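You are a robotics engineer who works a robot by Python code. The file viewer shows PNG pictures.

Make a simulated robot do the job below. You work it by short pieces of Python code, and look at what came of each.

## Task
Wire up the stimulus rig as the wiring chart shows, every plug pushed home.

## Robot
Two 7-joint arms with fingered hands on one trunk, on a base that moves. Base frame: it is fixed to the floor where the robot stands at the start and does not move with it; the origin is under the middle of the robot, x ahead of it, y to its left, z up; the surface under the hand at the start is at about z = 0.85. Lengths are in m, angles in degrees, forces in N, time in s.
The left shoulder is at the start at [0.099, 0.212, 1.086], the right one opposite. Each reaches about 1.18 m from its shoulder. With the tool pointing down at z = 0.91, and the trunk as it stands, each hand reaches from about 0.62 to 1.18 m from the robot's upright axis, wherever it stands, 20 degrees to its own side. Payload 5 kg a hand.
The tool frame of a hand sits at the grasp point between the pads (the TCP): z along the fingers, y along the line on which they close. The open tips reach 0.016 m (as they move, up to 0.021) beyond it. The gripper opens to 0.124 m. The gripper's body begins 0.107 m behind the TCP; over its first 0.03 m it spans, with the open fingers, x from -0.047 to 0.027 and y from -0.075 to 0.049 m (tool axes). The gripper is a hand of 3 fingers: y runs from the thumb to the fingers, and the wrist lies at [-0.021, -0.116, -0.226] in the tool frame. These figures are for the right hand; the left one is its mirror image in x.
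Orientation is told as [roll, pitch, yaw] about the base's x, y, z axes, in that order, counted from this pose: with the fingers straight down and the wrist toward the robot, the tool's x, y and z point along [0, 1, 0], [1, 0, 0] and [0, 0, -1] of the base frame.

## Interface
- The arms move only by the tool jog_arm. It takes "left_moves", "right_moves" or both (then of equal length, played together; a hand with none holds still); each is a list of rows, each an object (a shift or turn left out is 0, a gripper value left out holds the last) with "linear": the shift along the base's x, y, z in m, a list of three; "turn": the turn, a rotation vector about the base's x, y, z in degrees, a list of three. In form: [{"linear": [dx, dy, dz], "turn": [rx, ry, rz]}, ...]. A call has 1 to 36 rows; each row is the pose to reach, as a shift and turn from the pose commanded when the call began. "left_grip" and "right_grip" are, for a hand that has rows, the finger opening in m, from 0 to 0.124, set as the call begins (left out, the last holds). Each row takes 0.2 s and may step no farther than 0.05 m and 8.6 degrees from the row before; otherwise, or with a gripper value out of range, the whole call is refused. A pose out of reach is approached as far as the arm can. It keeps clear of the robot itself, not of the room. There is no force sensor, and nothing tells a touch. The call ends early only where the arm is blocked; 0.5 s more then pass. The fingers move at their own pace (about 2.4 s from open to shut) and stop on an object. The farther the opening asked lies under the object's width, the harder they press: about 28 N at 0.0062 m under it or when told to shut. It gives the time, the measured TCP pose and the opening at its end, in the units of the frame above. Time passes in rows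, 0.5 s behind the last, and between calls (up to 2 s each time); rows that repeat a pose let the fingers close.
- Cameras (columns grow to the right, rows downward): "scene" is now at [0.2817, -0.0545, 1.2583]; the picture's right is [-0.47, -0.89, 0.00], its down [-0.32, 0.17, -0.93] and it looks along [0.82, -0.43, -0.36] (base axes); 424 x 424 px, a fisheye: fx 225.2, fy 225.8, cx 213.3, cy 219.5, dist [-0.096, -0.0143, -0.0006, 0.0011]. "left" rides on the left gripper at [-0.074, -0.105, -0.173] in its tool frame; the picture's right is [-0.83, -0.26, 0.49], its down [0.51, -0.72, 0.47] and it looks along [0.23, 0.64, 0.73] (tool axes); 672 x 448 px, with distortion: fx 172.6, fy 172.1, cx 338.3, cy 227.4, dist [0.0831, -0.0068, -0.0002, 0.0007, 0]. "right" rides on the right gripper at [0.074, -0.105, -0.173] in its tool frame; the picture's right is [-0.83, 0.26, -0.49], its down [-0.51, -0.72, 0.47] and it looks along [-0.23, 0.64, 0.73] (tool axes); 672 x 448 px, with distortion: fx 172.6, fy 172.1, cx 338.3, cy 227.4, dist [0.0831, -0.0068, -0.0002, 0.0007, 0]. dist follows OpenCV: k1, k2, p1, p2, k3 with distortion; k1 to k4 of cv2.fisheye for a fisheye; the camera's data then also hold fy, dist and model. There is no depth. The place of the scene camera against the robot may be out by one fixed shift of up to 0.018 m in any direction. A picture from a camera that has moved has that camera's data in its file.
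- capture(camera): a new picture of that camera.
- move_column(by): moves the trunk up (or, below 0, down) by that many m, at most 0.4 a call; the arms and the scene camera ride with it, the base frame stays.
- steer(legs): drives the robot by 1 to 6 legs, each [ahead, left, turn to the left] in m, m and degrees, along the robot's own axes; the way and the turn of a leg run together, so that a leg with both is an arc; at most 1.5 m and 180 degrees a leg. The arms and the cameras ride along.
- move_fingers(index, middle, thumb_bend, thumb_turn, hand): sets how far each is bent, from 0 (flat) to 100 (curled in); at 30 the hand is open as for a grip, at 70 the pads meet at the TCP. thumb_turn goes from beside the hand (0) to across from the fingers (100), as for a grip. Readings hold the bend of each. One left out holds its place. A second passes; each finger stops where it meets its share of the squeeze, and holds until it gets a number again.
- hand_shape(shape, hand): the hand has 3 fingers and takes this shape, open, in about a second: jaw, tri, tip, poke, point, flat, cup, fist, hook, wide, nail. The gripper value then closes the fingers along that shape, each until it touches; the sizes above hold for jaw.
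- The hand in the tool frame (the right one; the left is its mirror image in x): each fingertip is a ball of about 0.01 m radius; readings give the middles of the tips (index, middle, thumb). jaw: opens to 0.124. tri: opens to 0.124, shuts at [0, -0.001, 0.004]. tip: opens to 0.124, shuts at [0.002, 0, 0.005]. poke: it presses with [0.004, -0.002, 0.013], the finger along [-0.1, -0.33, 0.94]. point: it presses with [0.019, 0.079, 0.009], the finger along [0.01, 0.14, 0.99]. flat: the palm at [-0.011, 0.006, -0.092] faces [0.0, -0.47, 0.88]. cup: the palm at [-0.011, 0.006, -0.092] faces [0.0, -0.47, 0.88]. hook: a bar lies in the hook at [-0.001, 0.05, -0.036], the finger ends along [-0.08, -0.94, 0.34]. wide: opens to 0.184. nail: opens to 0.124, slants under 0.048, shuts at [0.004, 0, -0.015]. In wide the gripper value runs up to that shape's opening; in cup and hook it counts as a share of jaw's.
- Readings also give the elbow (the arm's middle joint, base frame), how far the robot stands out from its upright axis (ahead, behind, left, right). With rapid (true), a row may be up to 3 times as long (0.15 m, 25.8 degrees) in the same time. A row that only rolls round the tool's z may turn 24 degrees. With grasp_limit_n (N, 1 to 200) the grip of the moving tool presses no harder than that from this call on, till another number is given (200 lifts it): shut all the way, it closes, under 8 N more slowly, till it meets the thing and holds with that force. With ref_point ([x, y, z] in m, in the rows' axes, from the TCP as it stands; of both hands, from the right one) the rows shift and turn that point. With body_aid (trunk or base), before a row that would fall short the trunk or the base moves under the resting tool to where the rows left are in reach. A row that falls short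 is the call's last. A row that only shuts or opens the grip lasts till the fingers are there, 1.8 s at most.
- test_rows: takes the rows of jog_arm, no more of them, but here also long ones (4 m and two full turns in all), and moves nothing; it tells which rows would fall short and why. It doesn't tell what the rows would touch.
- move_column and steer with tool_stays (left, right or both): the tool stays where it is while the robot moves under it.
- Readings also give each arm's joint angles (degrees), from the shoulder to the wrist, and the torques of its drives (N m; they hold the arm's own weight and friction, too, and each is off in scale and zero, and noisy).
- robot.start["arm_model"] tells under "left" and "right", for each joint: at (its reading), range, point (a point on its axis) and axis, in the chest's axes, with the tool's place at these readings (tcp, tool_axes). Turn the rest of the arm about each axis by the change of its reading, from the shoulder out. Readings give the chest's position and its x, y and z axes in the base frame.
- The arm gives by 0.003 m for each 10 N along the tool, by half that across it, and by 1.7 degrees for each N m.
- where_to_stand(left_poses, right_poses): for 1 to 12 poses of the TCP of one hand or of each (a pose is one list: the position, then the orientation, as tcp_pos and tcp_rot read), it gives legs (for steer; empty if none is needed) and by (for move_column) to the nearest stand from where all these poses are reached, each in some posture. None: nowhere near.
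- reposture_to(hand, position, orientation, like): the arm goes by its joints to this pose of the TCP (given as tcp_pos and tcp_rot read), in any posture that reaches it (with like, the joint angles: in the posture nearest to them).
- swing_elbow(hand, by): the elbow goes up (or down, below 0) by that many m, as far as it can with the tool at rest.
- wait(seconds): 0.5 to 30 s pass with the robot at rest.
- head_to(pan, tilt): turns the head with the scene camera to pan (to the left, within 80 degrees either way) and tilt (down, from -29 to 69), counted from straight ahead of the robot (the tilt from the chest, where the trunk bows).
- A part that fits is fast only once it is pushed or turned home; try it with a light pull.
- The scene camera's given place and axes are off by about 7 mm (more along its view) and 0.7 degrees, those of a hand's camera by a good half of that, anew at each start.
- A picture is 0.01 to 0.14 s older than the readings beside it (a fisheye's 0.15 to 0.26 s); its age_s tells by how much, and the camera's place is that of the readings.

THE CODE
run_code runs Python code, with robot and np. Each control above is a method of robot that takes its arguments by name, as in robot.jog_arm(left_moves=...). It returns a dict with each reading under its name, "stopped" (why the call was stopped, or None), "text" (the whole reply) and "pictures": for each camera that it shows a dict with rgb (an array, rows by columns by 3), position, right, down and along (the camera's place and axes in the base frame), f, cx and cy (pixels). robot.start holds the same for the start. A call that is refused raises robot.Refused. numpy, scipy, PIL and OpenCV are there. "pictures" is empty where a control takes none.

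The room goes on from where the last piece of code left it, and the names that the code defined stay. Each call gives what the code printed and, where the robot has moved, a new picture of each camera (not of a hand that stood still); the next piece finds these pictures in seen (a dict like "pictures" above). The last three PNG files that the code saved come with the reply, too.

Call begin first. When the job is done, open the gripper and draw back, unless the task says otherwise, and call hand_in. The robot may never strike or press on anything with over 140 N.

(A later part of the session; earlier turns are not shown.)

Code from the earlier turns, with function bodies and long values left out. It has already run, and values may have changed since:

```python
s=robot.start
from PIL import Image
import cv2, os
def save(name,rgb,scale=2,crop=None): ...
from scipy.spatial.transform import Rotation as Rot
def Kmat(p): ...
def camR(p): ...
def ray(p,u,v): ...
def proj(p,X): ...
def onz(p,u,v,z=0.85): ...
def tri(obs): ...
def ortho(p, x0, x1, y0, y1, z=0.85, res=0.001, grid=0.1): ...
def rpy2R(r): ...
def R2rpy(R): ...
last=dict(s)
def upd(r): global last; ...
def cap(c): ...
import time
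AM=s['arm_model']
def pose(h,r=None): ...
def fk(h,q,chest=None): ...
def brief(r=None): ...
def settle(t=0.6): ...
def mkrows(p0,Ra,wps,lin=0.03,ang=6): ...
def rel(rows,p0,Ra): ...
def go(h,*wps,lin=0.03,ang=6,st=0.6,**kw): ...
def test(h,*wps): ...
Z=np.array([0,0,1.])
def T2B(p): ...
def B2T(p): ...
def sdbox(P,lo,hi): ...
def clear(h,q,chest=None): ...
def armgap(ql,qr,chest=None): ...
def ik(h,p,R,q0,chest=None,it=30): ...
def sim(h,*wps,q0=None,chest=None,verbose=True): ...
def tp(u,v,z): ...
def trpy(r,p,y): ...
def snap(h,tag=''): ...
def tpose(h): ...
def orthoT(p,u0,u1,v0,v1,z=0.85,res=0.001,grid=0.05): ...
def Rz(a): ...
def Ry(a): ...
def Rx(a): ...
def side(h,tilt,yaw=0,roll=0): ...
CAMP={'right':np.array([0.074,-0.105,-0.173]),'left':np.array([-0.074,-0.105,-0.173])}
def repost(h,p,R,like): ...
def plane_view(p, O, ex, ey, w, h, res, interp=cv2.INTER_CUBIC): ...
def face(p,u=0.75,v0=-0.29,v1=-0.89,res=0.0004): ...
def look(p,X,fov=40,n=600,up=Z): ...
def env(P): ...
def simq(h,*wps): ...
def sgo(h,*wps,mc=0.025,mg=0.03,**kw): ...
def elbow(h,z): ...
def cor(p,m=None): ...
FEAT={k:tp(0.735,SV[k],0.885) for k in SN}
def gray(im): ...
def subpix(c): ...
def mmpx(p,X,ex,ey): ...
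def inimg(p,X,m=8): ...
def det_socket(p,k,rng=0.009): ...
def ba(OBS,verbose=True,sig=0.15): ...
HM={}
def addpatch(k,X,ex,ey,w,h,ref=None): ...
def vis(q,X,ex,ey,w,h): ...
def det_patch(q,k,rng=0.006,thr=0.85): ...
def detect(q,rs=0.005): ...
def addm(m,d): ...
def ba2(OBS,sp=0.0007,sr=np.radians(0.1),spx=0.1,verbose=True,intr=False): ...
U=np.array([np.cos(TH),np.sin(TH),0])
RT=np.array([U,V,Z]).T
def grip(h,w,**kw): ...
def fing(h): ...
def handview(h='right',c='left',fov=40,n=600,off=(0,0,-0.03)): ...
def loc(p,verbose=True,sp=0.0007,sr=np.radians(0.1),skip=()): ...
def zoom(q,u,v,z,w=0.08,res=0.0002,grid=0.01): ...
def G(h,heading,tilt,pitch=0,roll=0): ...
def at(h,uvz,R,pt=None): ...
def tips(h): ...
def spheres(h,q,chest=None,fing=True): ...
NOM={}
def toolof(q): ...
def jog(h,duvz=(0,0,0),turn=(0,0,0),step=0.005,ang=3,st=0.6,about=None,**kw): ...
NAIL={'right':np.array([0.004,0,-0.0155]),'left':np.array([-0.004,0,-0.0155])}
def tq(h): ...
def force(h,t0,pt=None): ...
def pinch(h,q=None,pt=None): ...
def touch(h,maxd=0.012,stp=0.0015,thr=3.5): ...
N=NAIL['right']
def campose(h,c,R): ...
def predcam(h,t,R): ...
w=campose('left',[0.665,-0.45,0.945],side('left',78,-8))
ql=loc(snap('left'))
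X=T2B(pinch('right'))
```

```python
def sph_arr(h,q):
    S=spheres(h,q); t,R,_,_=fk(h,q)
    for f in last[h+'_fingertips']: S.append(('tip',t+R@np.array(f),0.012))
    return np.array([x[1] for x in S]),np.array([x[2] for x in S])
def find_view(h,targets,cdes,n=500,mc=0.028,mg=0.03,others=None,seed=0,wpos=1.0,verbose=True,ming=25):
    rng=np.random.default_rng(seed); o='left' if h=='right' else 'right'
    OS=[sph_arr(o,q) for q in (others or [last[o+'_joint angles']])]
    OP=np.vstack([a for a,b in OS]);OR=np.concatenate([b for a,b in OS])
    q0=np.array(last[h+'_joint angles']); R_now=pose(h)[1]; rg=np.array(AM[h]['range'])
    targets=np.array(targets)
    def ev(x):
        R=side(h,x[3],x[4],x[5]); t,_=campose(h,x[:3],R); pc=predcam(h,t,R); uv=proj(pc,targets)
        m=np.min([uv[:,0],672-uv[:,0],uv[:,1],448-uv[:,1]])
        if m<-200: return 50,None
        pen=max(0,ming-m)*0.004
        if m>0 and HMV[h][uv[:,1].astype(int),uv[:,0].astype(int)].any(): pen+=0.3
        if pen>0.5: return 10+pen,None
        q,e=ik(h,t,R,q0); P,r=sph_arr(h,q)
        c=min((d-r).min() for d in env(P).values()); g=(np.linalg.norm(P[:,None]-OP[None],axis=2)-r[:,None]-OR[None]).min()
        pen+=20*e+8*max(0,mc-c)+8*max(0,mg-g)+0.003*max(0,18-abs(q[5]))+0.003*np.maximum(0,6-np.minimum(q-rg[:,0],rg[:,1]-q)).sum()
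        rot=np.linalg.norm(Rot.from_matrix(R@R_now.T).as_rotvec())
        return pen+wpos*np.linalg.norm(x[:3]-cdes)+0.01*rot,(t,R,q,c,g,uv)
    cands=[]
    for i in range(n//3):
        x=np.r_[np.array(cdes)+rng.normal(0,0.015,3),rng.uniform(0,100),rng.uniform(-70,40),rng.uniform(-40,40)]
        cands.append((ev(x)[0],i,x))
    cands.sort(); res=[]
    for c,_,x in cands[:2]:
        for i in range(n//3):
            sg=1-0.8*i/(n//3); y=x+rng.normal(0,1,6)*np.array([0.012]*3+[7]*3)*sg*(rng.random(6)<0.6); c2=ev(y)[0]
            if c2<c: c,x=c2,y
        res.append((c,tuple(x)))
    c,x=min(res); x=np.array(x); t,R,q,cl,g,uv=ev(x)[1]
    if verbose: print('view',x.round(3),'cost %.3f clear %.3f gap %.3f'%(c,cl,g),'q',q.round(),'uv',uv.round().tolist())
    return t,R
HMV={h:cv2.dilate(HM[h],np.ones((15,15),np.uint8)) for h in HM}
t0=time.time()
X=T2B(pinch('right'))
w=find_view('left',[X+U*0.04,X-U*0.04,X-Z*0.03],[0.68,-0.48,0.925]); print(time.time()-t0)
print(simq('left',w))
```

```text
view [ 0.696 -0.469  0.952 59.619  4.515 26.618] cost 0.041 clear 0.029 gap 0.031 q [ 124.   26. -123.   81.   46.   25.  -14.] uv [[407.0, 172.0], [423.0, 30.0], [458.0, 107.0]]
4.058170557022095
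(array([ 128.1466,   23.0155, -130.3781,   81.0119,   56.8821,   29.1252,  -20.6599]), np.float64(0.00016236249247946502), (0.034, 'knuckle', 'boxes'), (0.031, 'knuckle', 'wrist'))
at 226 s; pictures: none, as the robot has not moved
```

```python
def find_view(h,targets,cdes,n=750,mc=0.028,mg=0.03,others=None,seed=0,wpos=1.0,verbose=True,ming=25,q0=None):
    rng=np.random.default_rng(seed); o='left' if h=='right' else 'right'
    OS=[sph_arr(o,q) for q in (others or [last[o+'_joint angles']])]
    OP=np.vstack([a for a,b in OS]);OR=np.concatenate([b for a,b in OS])
    q0=np.array(last[h+'_joint angles'] if q0 is None else q0); R_now=pose(h)[1]; rg=np.array(AM[h]['range'])
    targets=np.array(targets)
    def ev(x):
        R=side(h,x[3],x[4],x[5]); t,_=campose(h,x[:3],R); pc=predcam(h,t,R); uv=proj(pc,targets)
        m=np.min([uv[:,0],672-uv[:,0],uv[:,1],448-uv[:,1]])
        if m<-200: return 50,None
        pen=max(0,ming-m)*0.004
        if m>0 and HMV[h][uv[:,1].astype(int),uv[:,0].astype(int)].any(): pen+=0.3
        if pen>0.5: return 10+pen,None
        q,e=ik(h,t,R,q0); P,r=sph_arr(h,q)
        c=min((d-r).min() for d in env(P).values()); g=(np.linalg.norm(P[:,None]-OP[None],axis=2)-r[:,None]-OR[None]).min()
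        pen+=20*e+8*max(0,mc-c)+8*max(0,mg-g)+0.004*max(0,20+q[5])+0.003*np.maximum(0,6-np.minimum(q-rg[:,0],rg[:,1]-q)).sum()+0.003*max(0,q[1]-75)
        rot=np.linalg.norm(Rot.from_matrix(R@R_now.T).as_rotvec())
        return pen+wpos*np.linalg.norm(x[:3]-cdes)+0.01*rot,(t,R,q,c,g,uv)
    cands=[]
    for i in range(n//3):
        x=np.r_[np.array(cdes)+rng.normal(0,0.02,3),rng.uniform(0,100),rng.uniform(-70,40),rng.uniform(-40,40)]
        cands.append((ev(x)[0],i,x))
    cands.sort(); res=[]
    for c,_,x in cands[:2]:
        for i in range(n//3):
            sg=1-0.8*i/(n//3); y=x+rng.normal(0,1,6)*np.array([0.012]*3+[7]*3)*sg*(rng.random(6)<0.6); c2=ev(y)[0]
            if c2<c: c,x=c2,y
        res.append((c,tuple(x)))
    c,x=min(res); x=np.array(x); t,R,q,cl,g,uv=ev(x)[1]
    if verbose: print('view',x.round(3),'cost %.3f clear %.3f gap %.3f'%(c,cl,g),'q',q.round(),'uv',uv.round().tolist())
    return t,R
for sd in range(3):
    w=find_view('left',[X+U*0.04,X-U*0.03,X-Z*0.02],[0.67,-0.48,0.925],seed=sd); print(simq('left',w))
```

```text
view [ 0.678 -0.482  0.965 54.325 -1.54  25.139] cost 0.048 clear 0.029 gap 0.037 q [  95.   30.  -75.   84.  111.  -22. -101.] uv [[422.0, 179.0], [461.0, 46.0], [473.0, 115.0]]
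(array([ 130.1375,   22.3913, -131.3853,   83.6196,   69.0836,   22.3929,  -24.5363]), np.float64(0.00017487377064430407), (0.036, 'knuckle', 'boxes'), (0.037, 'knuckle', 'wrist'))
view [  0.631  -0.484   0.951  57.68  -25.246  29.773] cost 0.052 clear 0.028 gap 0.031 q [ 86.  34. -68.  95.  36. -20. -31.] uv [[410.0, 165.0], [455.0, 25.0], [463.0, 101.0]]
(array([ 86.4514,  33.7233, -67.8525,  95.388 ,  35.4243, -20.1927, -29.9838]), np.float64(2.0473459625259584e-05), (0.032, 'knuckle', 'boxes'), (0.031, 'wrist', 'palm'))
view [ 0.643 -0.471  0.963 62.625 -3.303  9.919] cost 0.051 clear 0.030 gap 0.032 q [ 95.  35. -78.  94.  44. -21. -40.] uv [[389.0, 154.0], [407.0, 25.0], [424.0, 90.0]]
(array([ 95.3757,  34.5952, -78.0476,  94.3508,  43.7125, -21.0398, -39.7191]), np.float64(0.00011893888884263493), (0.04, 'knuckle', 'boxes'), (0.032, 'palm', 'palm'))
at 226 s; pictures: none, as the robot has not moved
```

```python
sgo('left',w,lin=0.02,ang=4)
ql=loc(snap('left'))
Image.fromarray(look(ql,X,40,900)).save('a.png')
```

```text
left [ 0.8187 -0.5922  0.9584] [ 62.9  -4.5 -95.7] q [95.8, 34.8, -78.5, 94.2, 44.3, -20.6, -40.1] elz 1.083 (0.041, 'knuckle', 'boxes')
loc left 6 d [ 0.1  0.3 -1.4] [-0.01  0.14 -0.03] med 0.06 bad []
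at 228 s; pictures: scene, left, a.png
```

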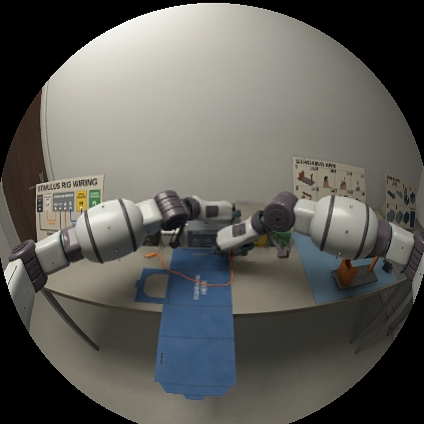

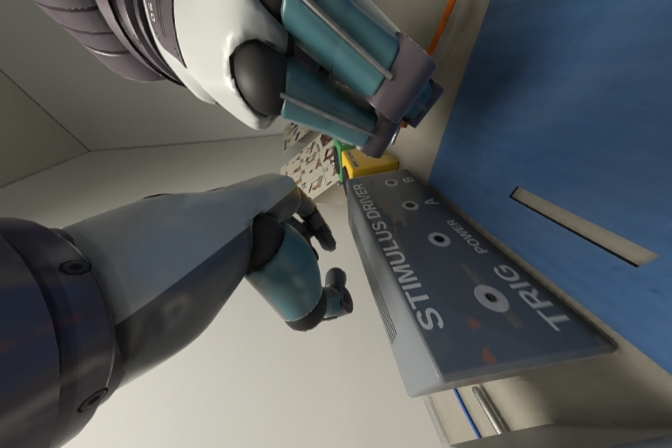

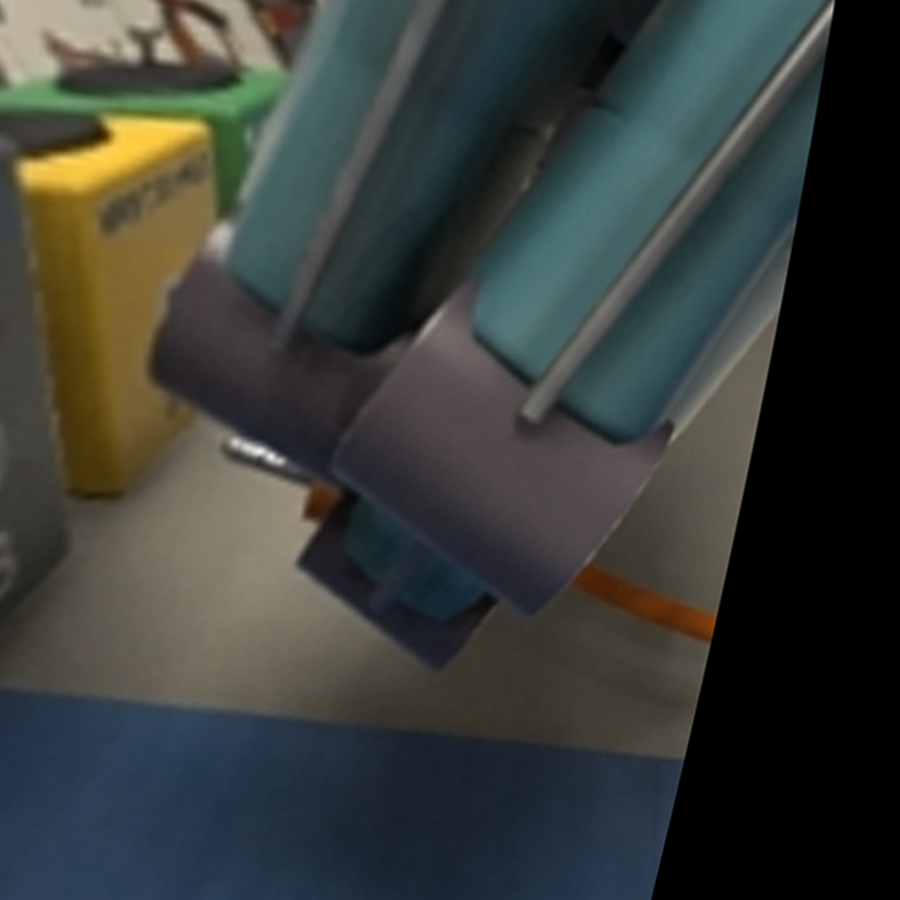

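```python
qr=loc(snap('right'))
class View:
    def __init__(s,q,X,fov=20,n=600,up=Z):
        s.q=q;s.X=X;d=X-q['position'];D=np.linalg.norm(d);d/=D;s.ex=np.cross(d,up);s.ex/=np.linalg.norm(s.ex);s.ey=np.cross(d,s.ex);s.d=d;s.D=D
        s.w=2*D*np.tan(np.radians(fov/2));s.n=n;s.res=s.w/n
        s.im=plane_view(q,X,s.ex,s.ey,s.w,s.w,s.res)
    def obs(s,x,y):
        P=s.X+s.ex*((x+0.5)*s.res-s.w/2)+s.ey*((y+0.5)*s.res-s.w/2); return (s.q,*proj(s.q,P)[0])
    def px(s,P):
        d=np.atleast_2d(P)-s.q['position']; d=d*(s.D/(d@s.d))[:,None]+s.q['position']-s.X
        return np.stack([(d@s.ex+s.w/2)/s.res-0.5,(d@s.ey+s.w/2)/s.res-0.5],1)
def boost(im,g=0.6): return (255*(im/255.)**g).astype(np.uint8)
va=View(ql,X,30,700); vb=View(qr,X,24,700)
Image.fromarray(boost(np.hstack([va.im,vb.im]))).save('a.png')
```

```text
loc right 4 d [ 0.2 -0.1 -0.1] [ 0.03 -0.01 -0.17] med 0.05 bad []
at 228 s; pictures: a.png
```

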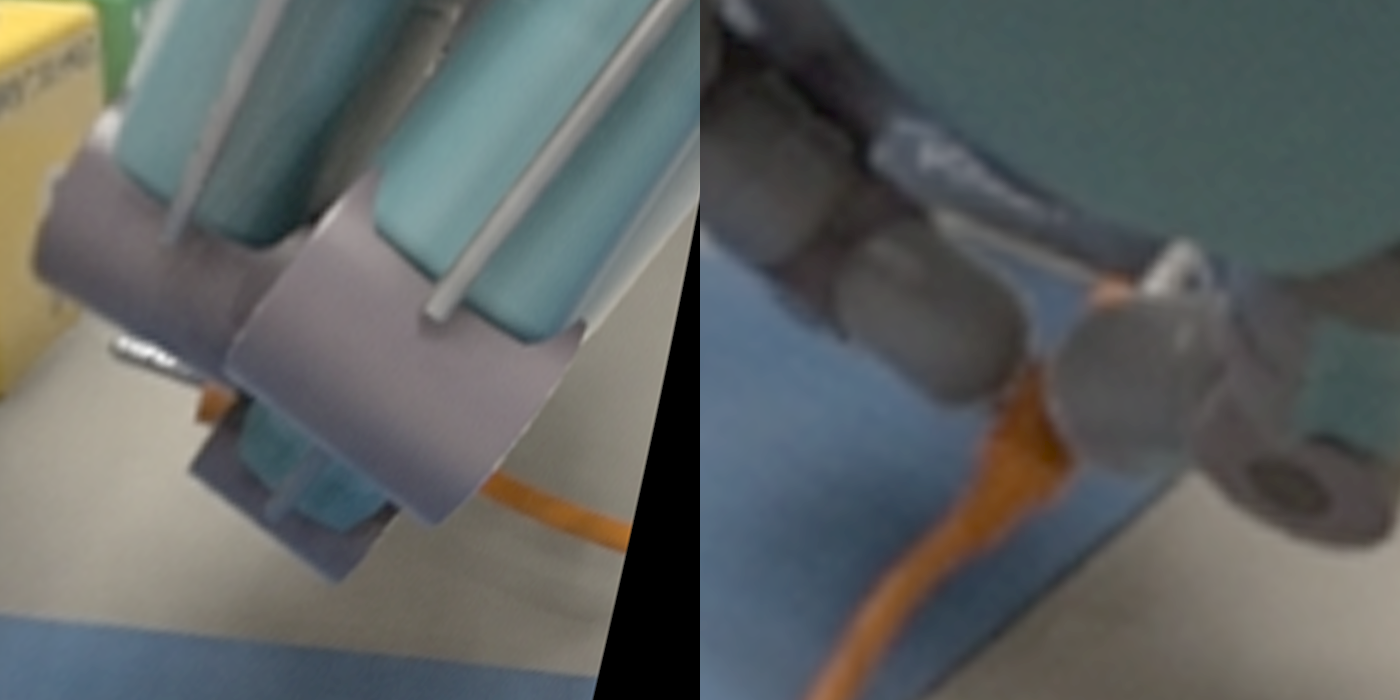

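```python
def line2(va,a,vb,b):
    ns=[]
    for v,pp in((va,a),(vb,b)):
        D=np.array([ray(*v.obs(*p)) for p in pp]); ns.append(np.linalg.svd(D)[2][-1])
    d=np.cross(*ns); d/=np.linalg.norm(d)
    if d@U<0:d=-d
    r0=ray(*va.obs(*a[0])); t=((vb.q['position']-va.q['position'])@ns[1])/(r0@ns[1]); tip=va.q['position']+t*r0
    dt=B2T(d); print('tip',B2T(tip),'heading %.1f pitch %.1f'%(np.degrees(np.arctan2(dt[1],dt[0])),np.degrees(np.arcsin(dt[2]))),'planes at %.0f'%np.degrees(np.arccos(abs(ns[0]@ns[1]))))
    return tip,d
tip,d=line2(va,[(112,346),(200,376),(490,484)],vb,[(262,535),(320,462),(435,305)])
print(pinch('right',qr),vb.px(tip)); t,R=toolof(qr); print((tip-t)@R,d@R, (tip-0.031*d-t)@R)
```

```text
tip [ 0.7013 -0.6202  0.8943] heading 3.1 pitch 19.5 planes at 87
[ 0.6706 -0.6201  0.8945] [[478.3543 247.9746]]
[-0.0237  0.0001 -0.0022] [-0.9939  0.054   0.0962] [ 0.0071 -0.0016 -0.0052]
at 228 s; pictures: none, as the robot has not moved
```

```python
t,R=pose('left')
sgo('left',(t+T2B([-0.02,0.10,0.02]),R),lin=0.02,mg=0.02)
sgo('right',at('right',[0.66,-0.63,0.876],G('right',0,5),N),mc=0.012,lin=0.01,ang=3); fing('right')
ql=loc(snap('left')); X=T2B(pinch('right')); i0=look(ql,X,30,600)
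r=upd(robot.move_fingers(middle=30,hand='right')); settle(); fing('right')
ql=loc(snap('left')); i1=look(ql,X,30,600)
Image.fromarray(boost(np.hstack([i0,i1]),0.8)).save('a.png')
```

```text
resid left [0.0003 0.002  0.0001] [0. 0. 0.]
left [ 0.7987 -0.4943  0.9783] [ 62.9  -4.5 -95.7] q [102.4, 46.4, -85.8, 100.0, 54.7, -14.5, -44.6] elz 1.1345 (0.061, 'knuckle', 'boxes')
  resid right [ 0.0015 -0.0023 -0.0008] [ 0.1309 -0.4276 -0.2993]
right [ 0.6635 -0.628   0.8617] [-4.6  0.2 90.3] q [103.0, 42.3, -85.5, 92.4, 102.6, -55.0, -49.7] elz 1.135 (0.038, 'knuckle', 'table')
right nail 0.0041 [75.0, 97.0, 50.0, 100.0] [[0.0064, 0.011, -0.0138], [-0.0125, -0.004, -0.0648], [0.003, -0.015, -0.0155]]
loc left 6 d [ 1.  -0.2 -0.4] [-0.01  0.09  0.01] med 0.04 bad []
right fingers 0.0115 [74.0, 94.0, 50.0, 100.0] [[0.0064, 0.011, -0.0138], [-0.0136, -0.005, -0.0582], [0.003, -0.015, -0.0155]]
loc left 6 d [ 1.  -0.2 -0.4] [-0.    0.08  0.01] med 0.03 bad []
at 234 s; pictures: scene, right, left, a.png
```

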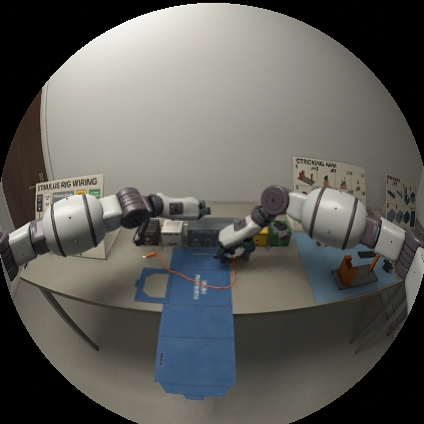

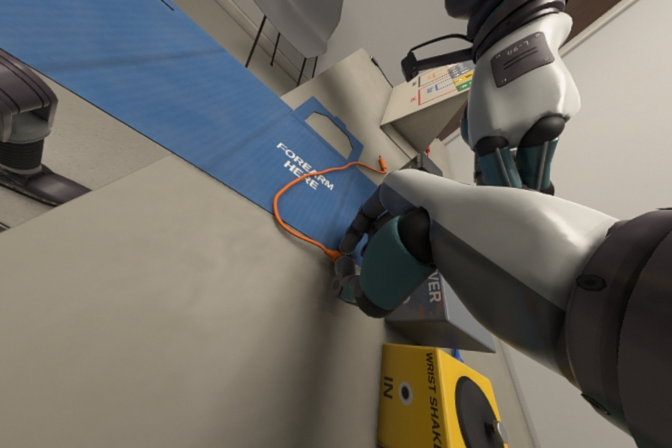

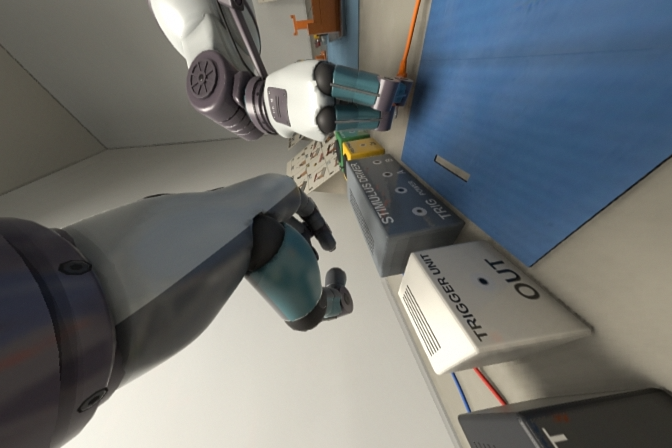

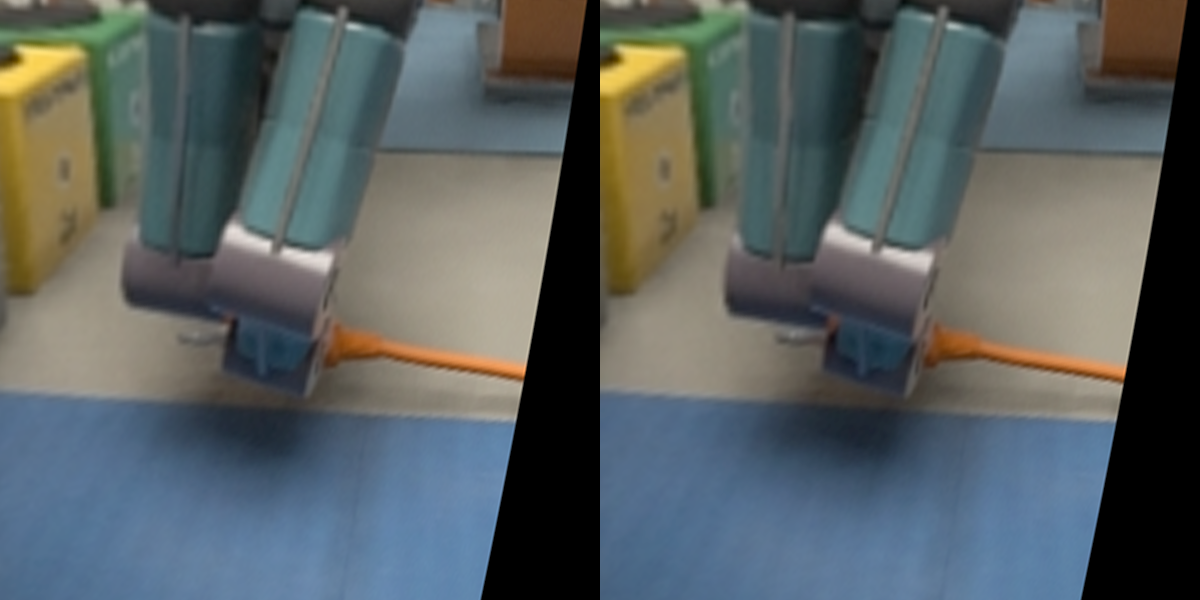

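```python
print('\n'.join(l for l in r['text'].split('\n') if not l.startswith('left')))
settle(2); fing('right')
r=upd(robot.move_fingers(middle=0,hand='right')); fing('right'); settle(2); fing('right')
```

```text
clock: 233.9
right_tcp_pos: [0.5481, -0.7309, 0.8617]
right_tcp_rot: [-4.6, 0.2, 80.6]
right_grip_width: 0.0115
right_shape: fingers
right_bend: [74.0, 94.0, 50.0, 100.0]
right_fingertips: [[0.0064, 0.011, -0.0138], [-0.0142, -0.0047, -0.0586], [0.003, -0.015, -0.0155]]
right_joint angles: [103.0, 42.3, -85.5, 92.4, 102.6, -55.0, -49.7]
right_joint torques: [40.65, 0.46, 22.57, 3.27, 0.24, 0.91, 0.16]
right_elbow: [0.1803, -1.1064, 1.135]
trunk travel left (down, up): [-0.425, 0.138]
robot x, y, heading: [-0.173, -0.5366, -9.1]
stands out: [0.887, 0.262, 0.616, 0.591]
chest position: [-0.1179, -0.545, 1.238]
chest axes: [[0.8719, -0.1395, -0.4693], [0.1579, 0.9874, 0.0], [0.4635, -0.0741, 0.883]]
head pan, tilt: [-0.1, 35.1]
right fingers 0.0115 [74.0, 94.0, 50.0, 100.0] [[0.0064, 0.011, -0.0138], [-0.0136, -0.005, -0.0582], [0.003, -0.015, -0.0155]]
right fingers 0.0115 [74.0, 91.0, 50.0, 100.0] [[0.0064, 0.011, -0.0138], [-0.0142, -0.0046, -0.0531], [0.003, -0.015, -0.0155]]
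right fingers 0.0115 [74.0, 90.0, 50.0, 100.0] [[0.0064, 0.011, -0.0138], [-0.0135, -0.0031, -0.0508], [0.003, -0.015, -0.0155]]
at 240 s; pictures: scene
```

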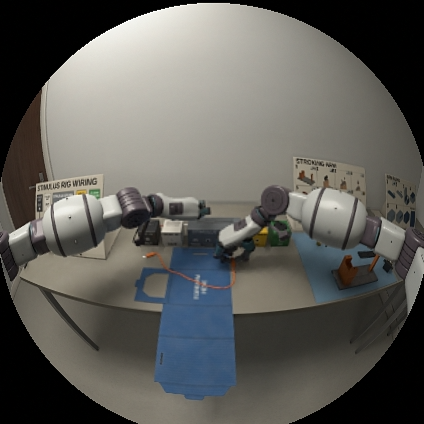

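```python
jog('right',(0,0,0),grasp_limit_n=15); fing('right')
for i in range(3):
    r=upd(robot.move_fingers(middle=0,hand='right')); settle(1); fing('right')
ql=loc(snap('left')); i1=look(ql,X,40,600); qr=loc(snap('right'))
Image.fromarray(boost(np.hstack([i1,look(qr,X,30,600)]),0.8)).save('a.png')
```

```text
right fingers 0.0115 [74.0, 84.0, 50.0, 100.0] [[0.0064, 0.011, -0.0138], [-0.0138, 0.0027, -0.0395], [0.003, -0.015, -0.0155]]
right fingers 0.0114 [74.0, 73.0, 50.0, 100.0] [[0.0064, 0.011, -0.0138], [-0.0143, 0.0196, -0.0193], [0.003, -0.015, -0.0155]]
right fingers 0.0067 [75.0, 36.0, 100.0, 100.0] [[0.0065, 0.0083, -0.0149], [-0.0147, 0.0667, -0.0052], [0.0029, -0.0129, -0.0169]]
right fingers 0.0067 [75.0, 15.0, 100.0, 100.0] [[0.0065, 0.0083, -0.0149], [-0.0149, 0.1052, -0.0086], [0.0029, -0.0129, -0.0169]]
loc left 6 d [ 1.1 -0.1 -0.4] [0.01 0.06 0.  ] med 0.06 bad []
loc right 5 d [-0.2  0.5  1.7] [ 0.14 -0.1  -0.06] med 0.08 bad []
at 248 s; pictures: scene, right, a.png
```

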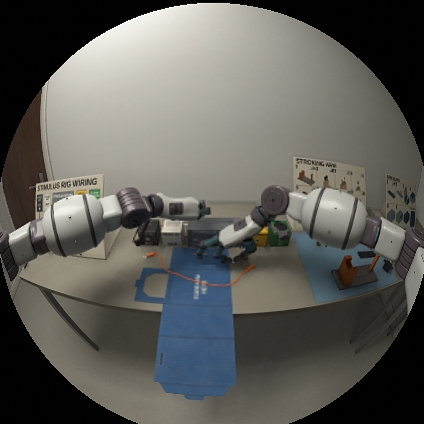

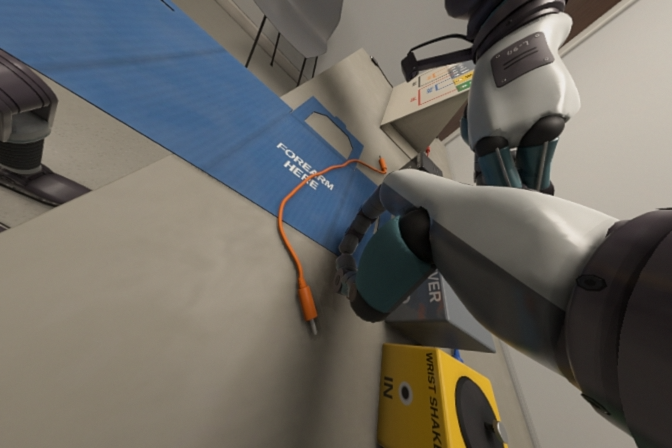

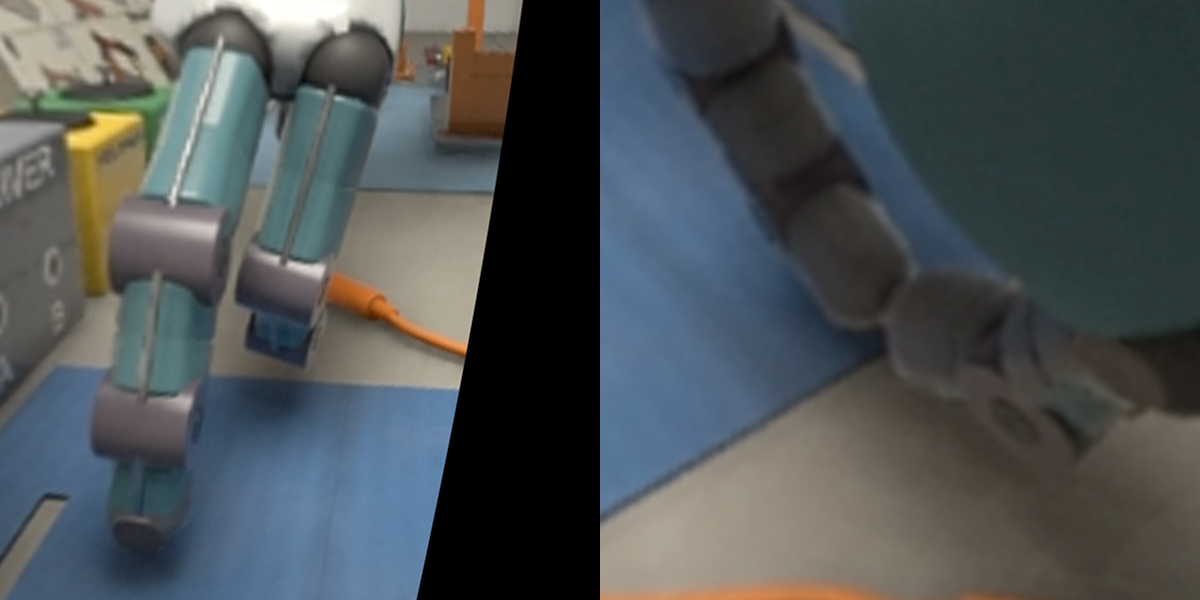

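```python
jog('right',(-0.02,-0.04,0.08),step=0.02)
def chest_at(u,v,hd,dz=0):
    Rb=RT@Rz(hd); bow=27.5-dz*56
    return (T2B([u,v,0])+Rb@np.array([0.056-dz*0.19,0,1.24+dz*0.94]),Rb@Ry(bow))
def H(h,heading,roll=0,pitch=0):
    # plug along the index side; roll>0 raises the thumb side; pitch>0 lifts the pin
    sg=1 if h=='right' else -1
    return RT@Rz(heading)@Ry(-pitch)@Rx(sg*roll)@rpy2R([0,0,-sg*90])
print(B2T(H('right',0,20)[:,1]),B2T(H('right',0,20)[:,0]),B2T(H('left',0,20)[:,1]))
def bestik(h,t,R,ch,seeds=None):
    out=[]
    for q0 in seeds or([100,30,-60,95,20,-90,90],[110,45,-80,95,30,-80,120],[80,10,-40,95,0,-90,120],[120,20,-90,90,60,-90,100]):
        q,e=ik(h,t,R,q0,ch); rg=np.array(AM[h]['range'])
        out.append((round(e,3),-np.minimum(q-rg[:,0],rg[:,1]-q).min().round(),q.round().tolist()))
    return min(out)
for v,hd in((-0.557,0),(-0.8,0),(-0.8,15),(-0.95,30)):
    ch=chest_at(-0.085,v,hd)
    for nm,w in(('pick',at('left',[0.65,-0.70,0.862],H('left',-45),NAIL['left'])),('TRIG',at('left',[0.73,-0.504,0.889],H('left',0),NAIL['left'])),('B',at('left',[0.73,-0.636,0.889],H('left',0),NAIL['left'])),('EL',at('left',[0.73,-0.81,0.889],H('left',0),NAIL['left']))):
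        b=bestik('left',*w,ch); print(v,hd,nm,b,clear('left',b[2],ch),B2T(fk('left',b[2],ch)[2][3]).round(2))
```

```text
[ 0.     -0.9397 -0.342 ] [1. 0. 0.] [ 0.      0.9397 -0.342 ]
-0.557 0 pick (np.float64(0.0), np.float64(-12.0), [109.0, 5.0, -99.0, 87.0, 53.0, -103.0, 127.0]) (0.025, 'knuckle', 'table') [ 0.46 -0.34  1.15]
-0.557 0 TRIG (np.float64(0.0), np.float64(-11.0), [119.0, 13.0, -110.0, 74.0, 79.0, -104.0, 151.0]) (-0.002, 'knuckle', 'boxes') [ 0.46 -0.27  1.23]
-0.557 0 B (np.float64(0.0), np.float64(-10.0), [118.0, -3.0, -110.0, 60.0, 83.0, -105.0, 151.0]) (0.0, 'knuckle', 'boxes') [ 0.46 -0.4   1.22]
-0.557 0 EL (np.float64(0.029), np.float64(-0.0), [118.0, -23.0, -120.0, 37.0, 95.0, -100.0, 146.0]) (-0.003, 'cam', 'stuff') [ 0.42 -0.56  1.22]
-0.8 0 pick (np.float64(0.0), np.float64(-18.0), [111.0, 33.0, -101.0, 106.0, 48.0, -97.0, 122.0]) (0.032, 'knuckle', 'table') [ 0.41 -0.36  1.18]
-0.8 0 TRIG (np.float64(0.0), np.float64(-16.0), [121.0, 36.0, -111.0, 85.0, 70.0, -99.0, 140.0]) (-0.005, 'knuckle', 'boxes') [ 0.4  -0.33  1.24]
-0.8 0 B (np.float64(0.0), np.float64(-12.0), [119.0, 24.0, -109.0, 81.0, 74.0, -103.0, 147.0]) (-0.003, 'knuckle', 'boxes') [ 0.44 -0.42  1.23]
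-0.8 0 EL (np.float64(0.0), np.float64(-10.0), [119.0, 6.0, -110.0, 68.0, 81.0, -105.0, 151.0]) (-0.022, 'cam', 'stuff') [ 0.47 -0.57  1.23]
-0.8 15 pick (np.float64(0.0), np.float64(-21.0), [111.0, 14.0, -101.0, 97.0, 48.0, -94.0, 116.0]) (0.031, 'knuckle', 'table') [ 0.36 -0.38  1.17]
-0.8 15 TRIG (np.float64(0.0), np.float64(-10.0), [111.0, 16.0, -96.0, 72.0, 58.0, -105.0, 130.0]) (-0.006, 'knuckle', 'boxes') [ 0.36 -0.36  1.17]
-0.8 15 B (np.float64(0.0), np.float64(-7.0), [111.0, 5.0, -97.0, 68.0, 62.0, -108.0, 137.0]) (-0.003, 'knuckle', 'boxes') [ 0.39 -0.45  1.17]
-0.8 15 EL (np.float64(0.0), np.float64(-8.0), [115.0, -15.0, -106.0, 52.0, 75.0, -105.0, 141.0]) (-0.028, 'cam', 'stuff') [ 0.41 -0.61  1.2 ]
-0.95 30 pick (np.float64(0.0), np.float64(-31.0), [111.0, 11.0, -101.0, 91.0, 46.0, -84.0, 103.0]) (0.028, 'knuckle', 'table') [ 0.25 -0.44  1.17]
-0.95 30 TRIG (np.float64(0.0), np.float64(-20.0), [111.0, 4.0, -97.0, 55.0, 55.0, -95.0, 113.0]) (0.0, 'knuckle', 'boxes') [ 0.29 -0.49  1.17]
-0.95 30 B (np.float64(0.0), np.float64(-14.0), [111.0, -4.0, -97.0, 57.0, 56.0, -101.0, 121.0]) (-0.003, 'knuckle', 'boxes') [ 0.32 -0.55  1.17]
-0.95 30 EL (np.float64(0.0), np.float64(-4.0), [109.0, -19.0, -97.0, 50.0, 58.0, -105.0, 128.0]) (-0.029, 'cam', 'stuff') [ 0.34 -0.68  1.16]
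at 250 s; pictures: scene, right
```

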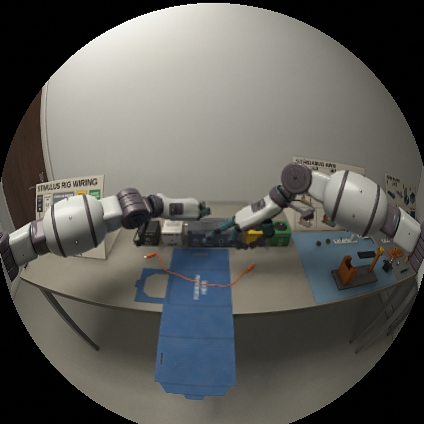

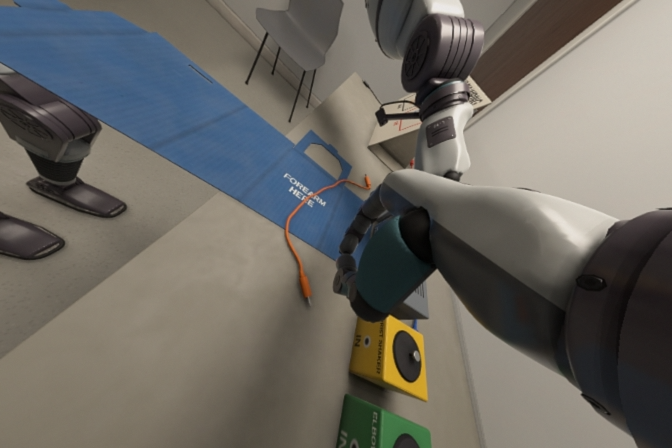

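```python
qr=loc(snap('right'))
sgo('right',(tp(0.66,-0.80,1.02),side('right',35,0)),mc=0.015)
upd(robot.hand_shape(shape='nail',hand='right')); grip('right',0.024,grasp_limit_n=5); fing('right')
qr2=loc(snap('right'))
Image.fromarray(orthoT(qr,0.46,0.80,-0.85,-0.28,z=0.854,res=0.0005)).save('a.png')
Image.fromarray(np.hstack([zoom(q,0.65,-0.70,0.856,w=0.1,res=0.00017) for q in(qr,qr2)])).save('b.png')
```

```text
loc right 3 d [ 0.2 -0.2  0. ] [ 0.03  0.01 -0.07] med 0.03 bad []
  resid right [ 0.0038  0.0011 -0.0023] [-0.0818  0.1153 -0.0999]
right [ 0.6565 -0.8018  1.0223] [-35.1  -0.1  90.1] q [105.4, 68.4, -77.0, 112.6, 95.8, -44.6, -61.7] elz 1.1966 (0.138, 'knuckle', 'stuff')
right nail 0.0252 [72.0, 93.0, 50.0, 100.0] [[0.0049, 0.0216, -0.014], [-0.0124, -0.0041, -0.0555], [0.0026, -0.0234, -0.0166]]
loc right 5 d [0.2 0.2 0.2] [-0.02 -0.01 -0.06] med 0.04 bad [('wrin', np.float64(0.4))]
at 255 s; pictures: scene, right, a.png, b.png
```

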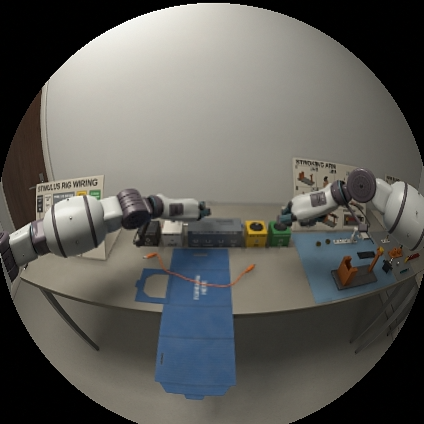

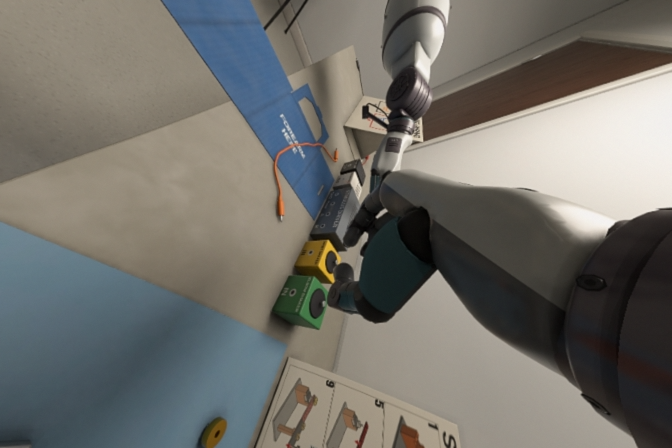

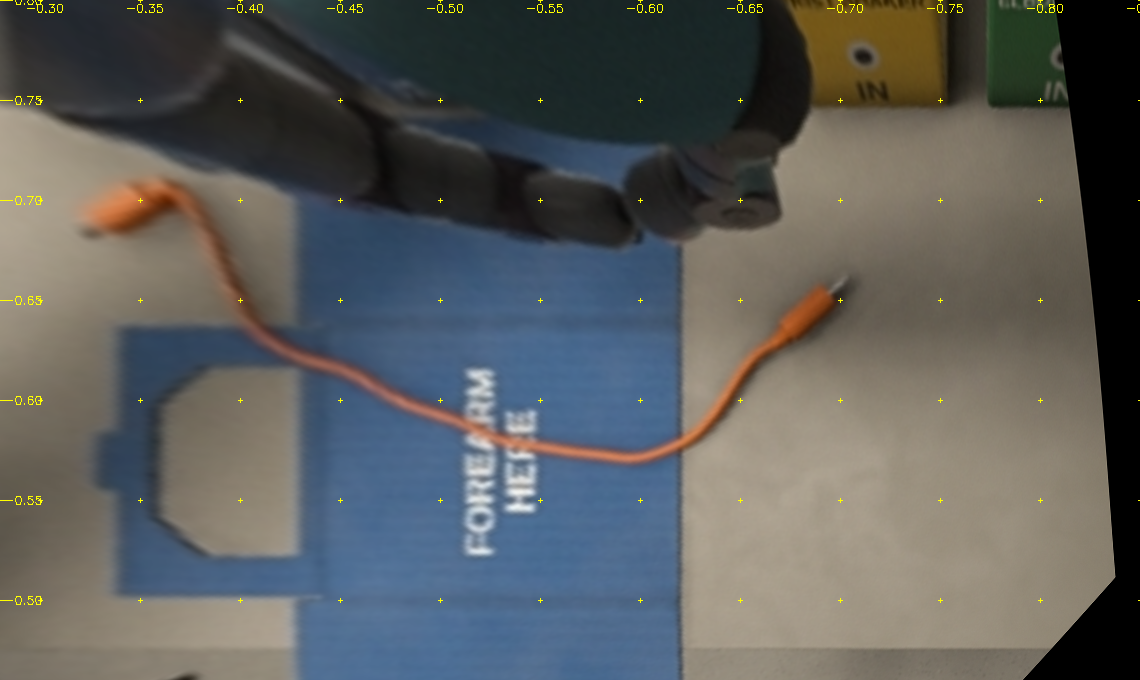

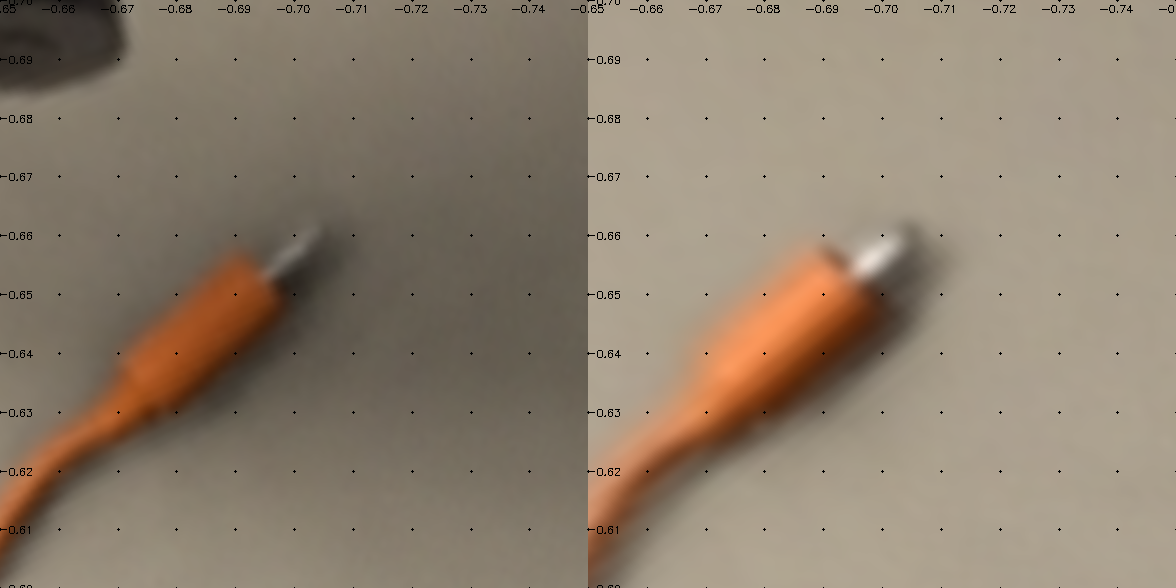

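```python
PARK={'right':(tp(0.58,-0.98,1.16),side('right',25,-20)),'left':(tp(0.58,-0.14,1.20),side('left',25,-20))}
sgo('right',PARK['right'])
NL=NAIL['left']; NR=NAIL['right']
ws=[(tp(0.72,-0.48,1.03),side('left',25,-30)),at('left',[0.66,-0.58,0.98],H('left',-110),NL),at('left',[0.6395,-0.6806,0.92],H('left',-47),NL)]
sim('left',*ws); test('left',*ws)
```

```text
resid right [-0.0037 -0.0009  0.0016] [0.0496 0.0868 0.1   ]
right [ 0.5835 -0.9785  1.1584] [-25.1   0.   69.9] q [112.3, 83.2, -66.5, 111.5, 104.6, -64.2, -49.4] elz 1.2373 (0.185, 'knuckle', 'stuff')
 sim err 0.0001 clear (0.071, 'knuckle', 'boxes') gap (0.273, 'upper', 'upper') q [105.  41. -72. 106.  60. -64.  -3.] elbow [ 0.35 -0.11  1.16]
 sim err 0.0000 clear (0.08, 'knuckle', 'boxes') gap (0.273, 'upper', 'upper') q [ 97.  31. -70. 108.  47. -80.  50.] elbow [ 0.36 -0.18  1.09]
 sim err 0.0001 clear (0.057, 'knuckle', 'boxes') gap (0.13, 'fore', 'knuckle') q [ 107.    8.  -89.   93.   48. -111.  122.] elbow [ 0.4  -0.38  1.14]
every row is in reach
left fingertips at the last pose, as now bent (base frame): [[0.535, -0.767, 0.919], [0.503, -0.767, 0.961], [0.496, -0.79, 0.921]]
at 257 s; pictures: scene, right
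```

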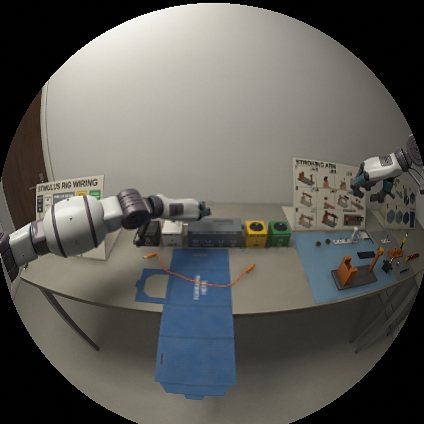

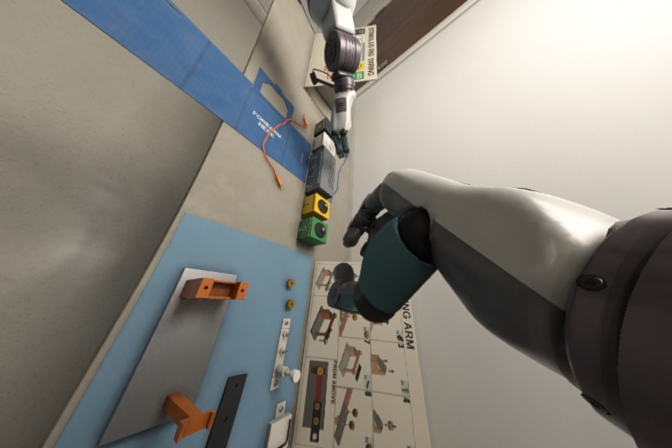

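```python
elbow('right',1.12)
sgo('left',*ws[:2]); elbow('left',1.18); sgo('left',ws[2])
ql=loc(snap('left')); print(pinch('left',ql),pinch('left')); fing('left')
Image.fromarray(np.hstack([zoom(ql,0.645,-0.685,0.856,w=0.08,res=0.00014),look(ql,tp(0.64,-0.68,0.89),40,571)])).save('a.png')
```

```text
resid left [-0.0023 -0.001   0.    ] [-0.3597 -0.0254 -0.0995]
left [ 0.6634 -0.5748  0.9645] [  0.3   0.2 -19.9] q [98.5, 31.7, -70.9, 108.1, 48.1, -79.6, 50.9] elz 1.1033 (0.08, 'knuckle', 'boxes')
left [ 0.6353 -0.6785  0.9038] [-0.1 -0.2 43. ] q [109.0, 8.6, -91.8, 94.0, 50.5, -109.6, 123.3] elz 1.1536 (0.062, 'knuckle', 'boxes')
loc left 5 d [ 0.1 -0.4 -0.6] [-0.02  0.01 -0.06] med 0.07 bad [('wrin', np.float64(0.5))]
[ 0.6376 -0.6796  0.92  ] [ 0.638  -0.6814  0.9193]
left nail 0.0253 [72.0, 93.0, 50.0, 100.0] [[-0.0056, 0.0223, -0.014], [0.0131, -0.0048, -0.057], [-0.0031, -0.0223, -0.0175]]
at 270 s; pictures: scene, left, a.png
```

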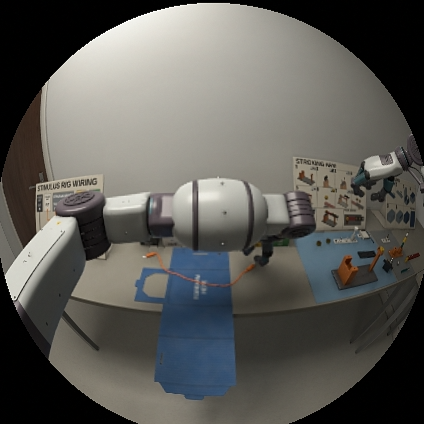

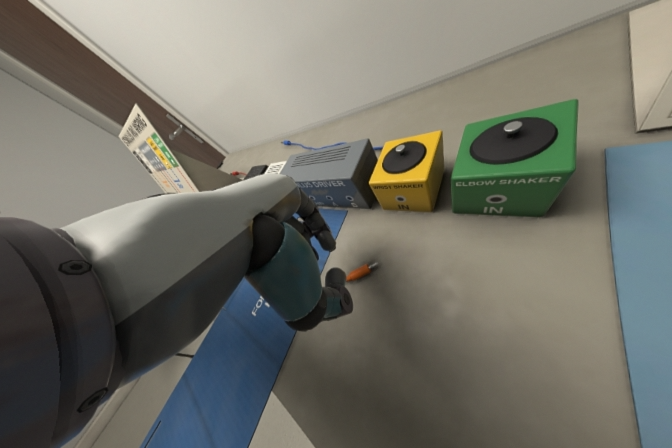

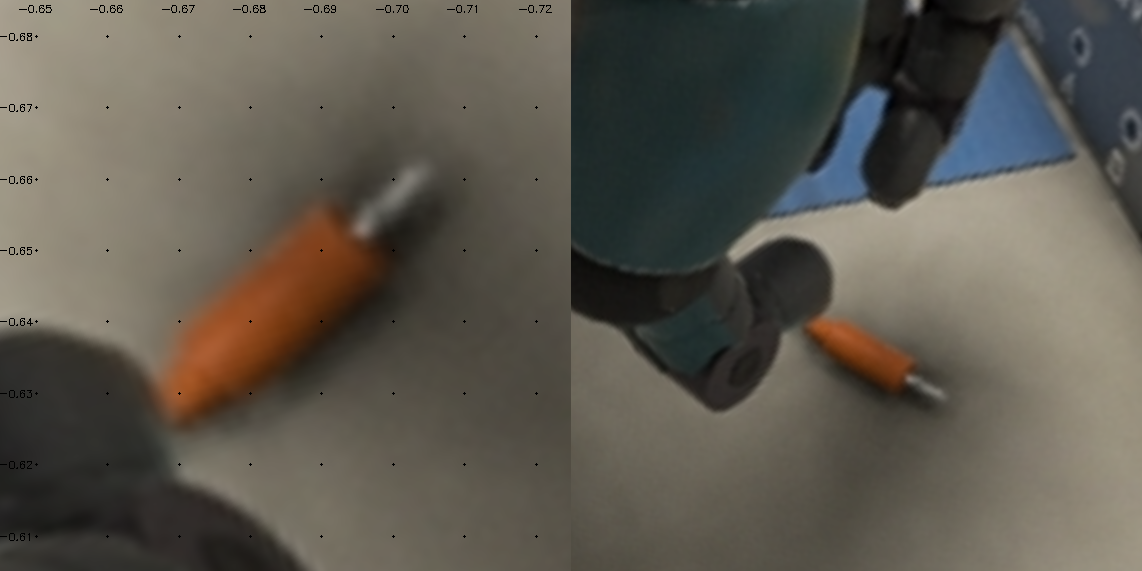

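```python
def tview(q,h,fov=20,n=500):
    t,R=toolof(q) if q['cam']==h else pose(h); return boost(look(q,t+R@(NAIL[h]*[3,1,0.6]),fov,n,up=-R[:,2]),0.7)
c=pinch('left',ql)
jog('left',(0.6395-c[0],-0.6806-c[1],0.885-c[2]))
q=loc(snap('left')); c=pinch('left',q); print(c)
jog('left',(0.6395-c[0],-0.6806-c[1],0.8665-c[2]),step=0.004)
print(touch('left'))
q=loc(snap('left')); print(pinch('left',q)); i0=tview(q,'left'); fing('left')
grip('left',0.0,grasp_limit_n=5); settle(1.0); fing('left')
q=loc(snap('left')); i1=tview(q,'left')
jog('left',(0,0,0.016),step=0.008); fing('left')
q=loc(snap('left')); i2=tview(q,'left')
Image.fromarray(np.hstack([i0,i1,i2])).save('a.png')
```

```text
loc left 6 d [ 0.3 -0.7  0.9] [-0.03  0.01 -0.03] med 0.06 bad []
[ 0.64   -0.6805  0.8855]
   [ 0.64   -0.682   0.8645] [ 1.  -0.2 -0.1]
   [ 0.6401 -0.6816  0.8641] [ 0.7  0.2 -0.4]
   [ 0.6402 -0.6817  0.8618] [-0.   0.4  0.7]
   [ 0.6398 -0.6827  0.8615] [1.  0.3 2.1]
   [ 0.6398 -0.6827  0.8613] [0.9 0.1 4.6]
True
loc left 7 d [-1.  -0.7  0.2] [-0.03 -0.01 -0.02] med 0.08 bad []
[ 0.6395 -0.6812  0.861 ]
left nail 0.0245 [72.0, 93.0, 50.0, 100.0] [[-0.0054, 0.0218, -0.0148], [0.0131, -0.0048, -0.057], [-0.0031, -0.0223, -0.0175]]
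left nail 0.0064 [75.0, 100.0, 50.0, 100.0] [[-0.0059, 0.0108, -0.0158], [0.0125, -0.0039, -0.0695], [-0.0028, -0.0163, -0.0174]]
loc left 7 d [-1.6 -0.4  0.9] [-0.09  0.   -0.08] med 0.06 bad []
left nail 0.0059 [75.0, 100.0, 50.0, 100.0] [[-0.0059, 0.0108, -0.0158], [0.0125, -0.0039, -0.0695], [-0.0028, -0.0163, -0.0174]]
loc left 6 d [ 0.1 -0.5  0.4] [-0.08  0.05 -0.1 ] med 0.04 bad []
at 284 s; pictures: scene, left, a.png
```

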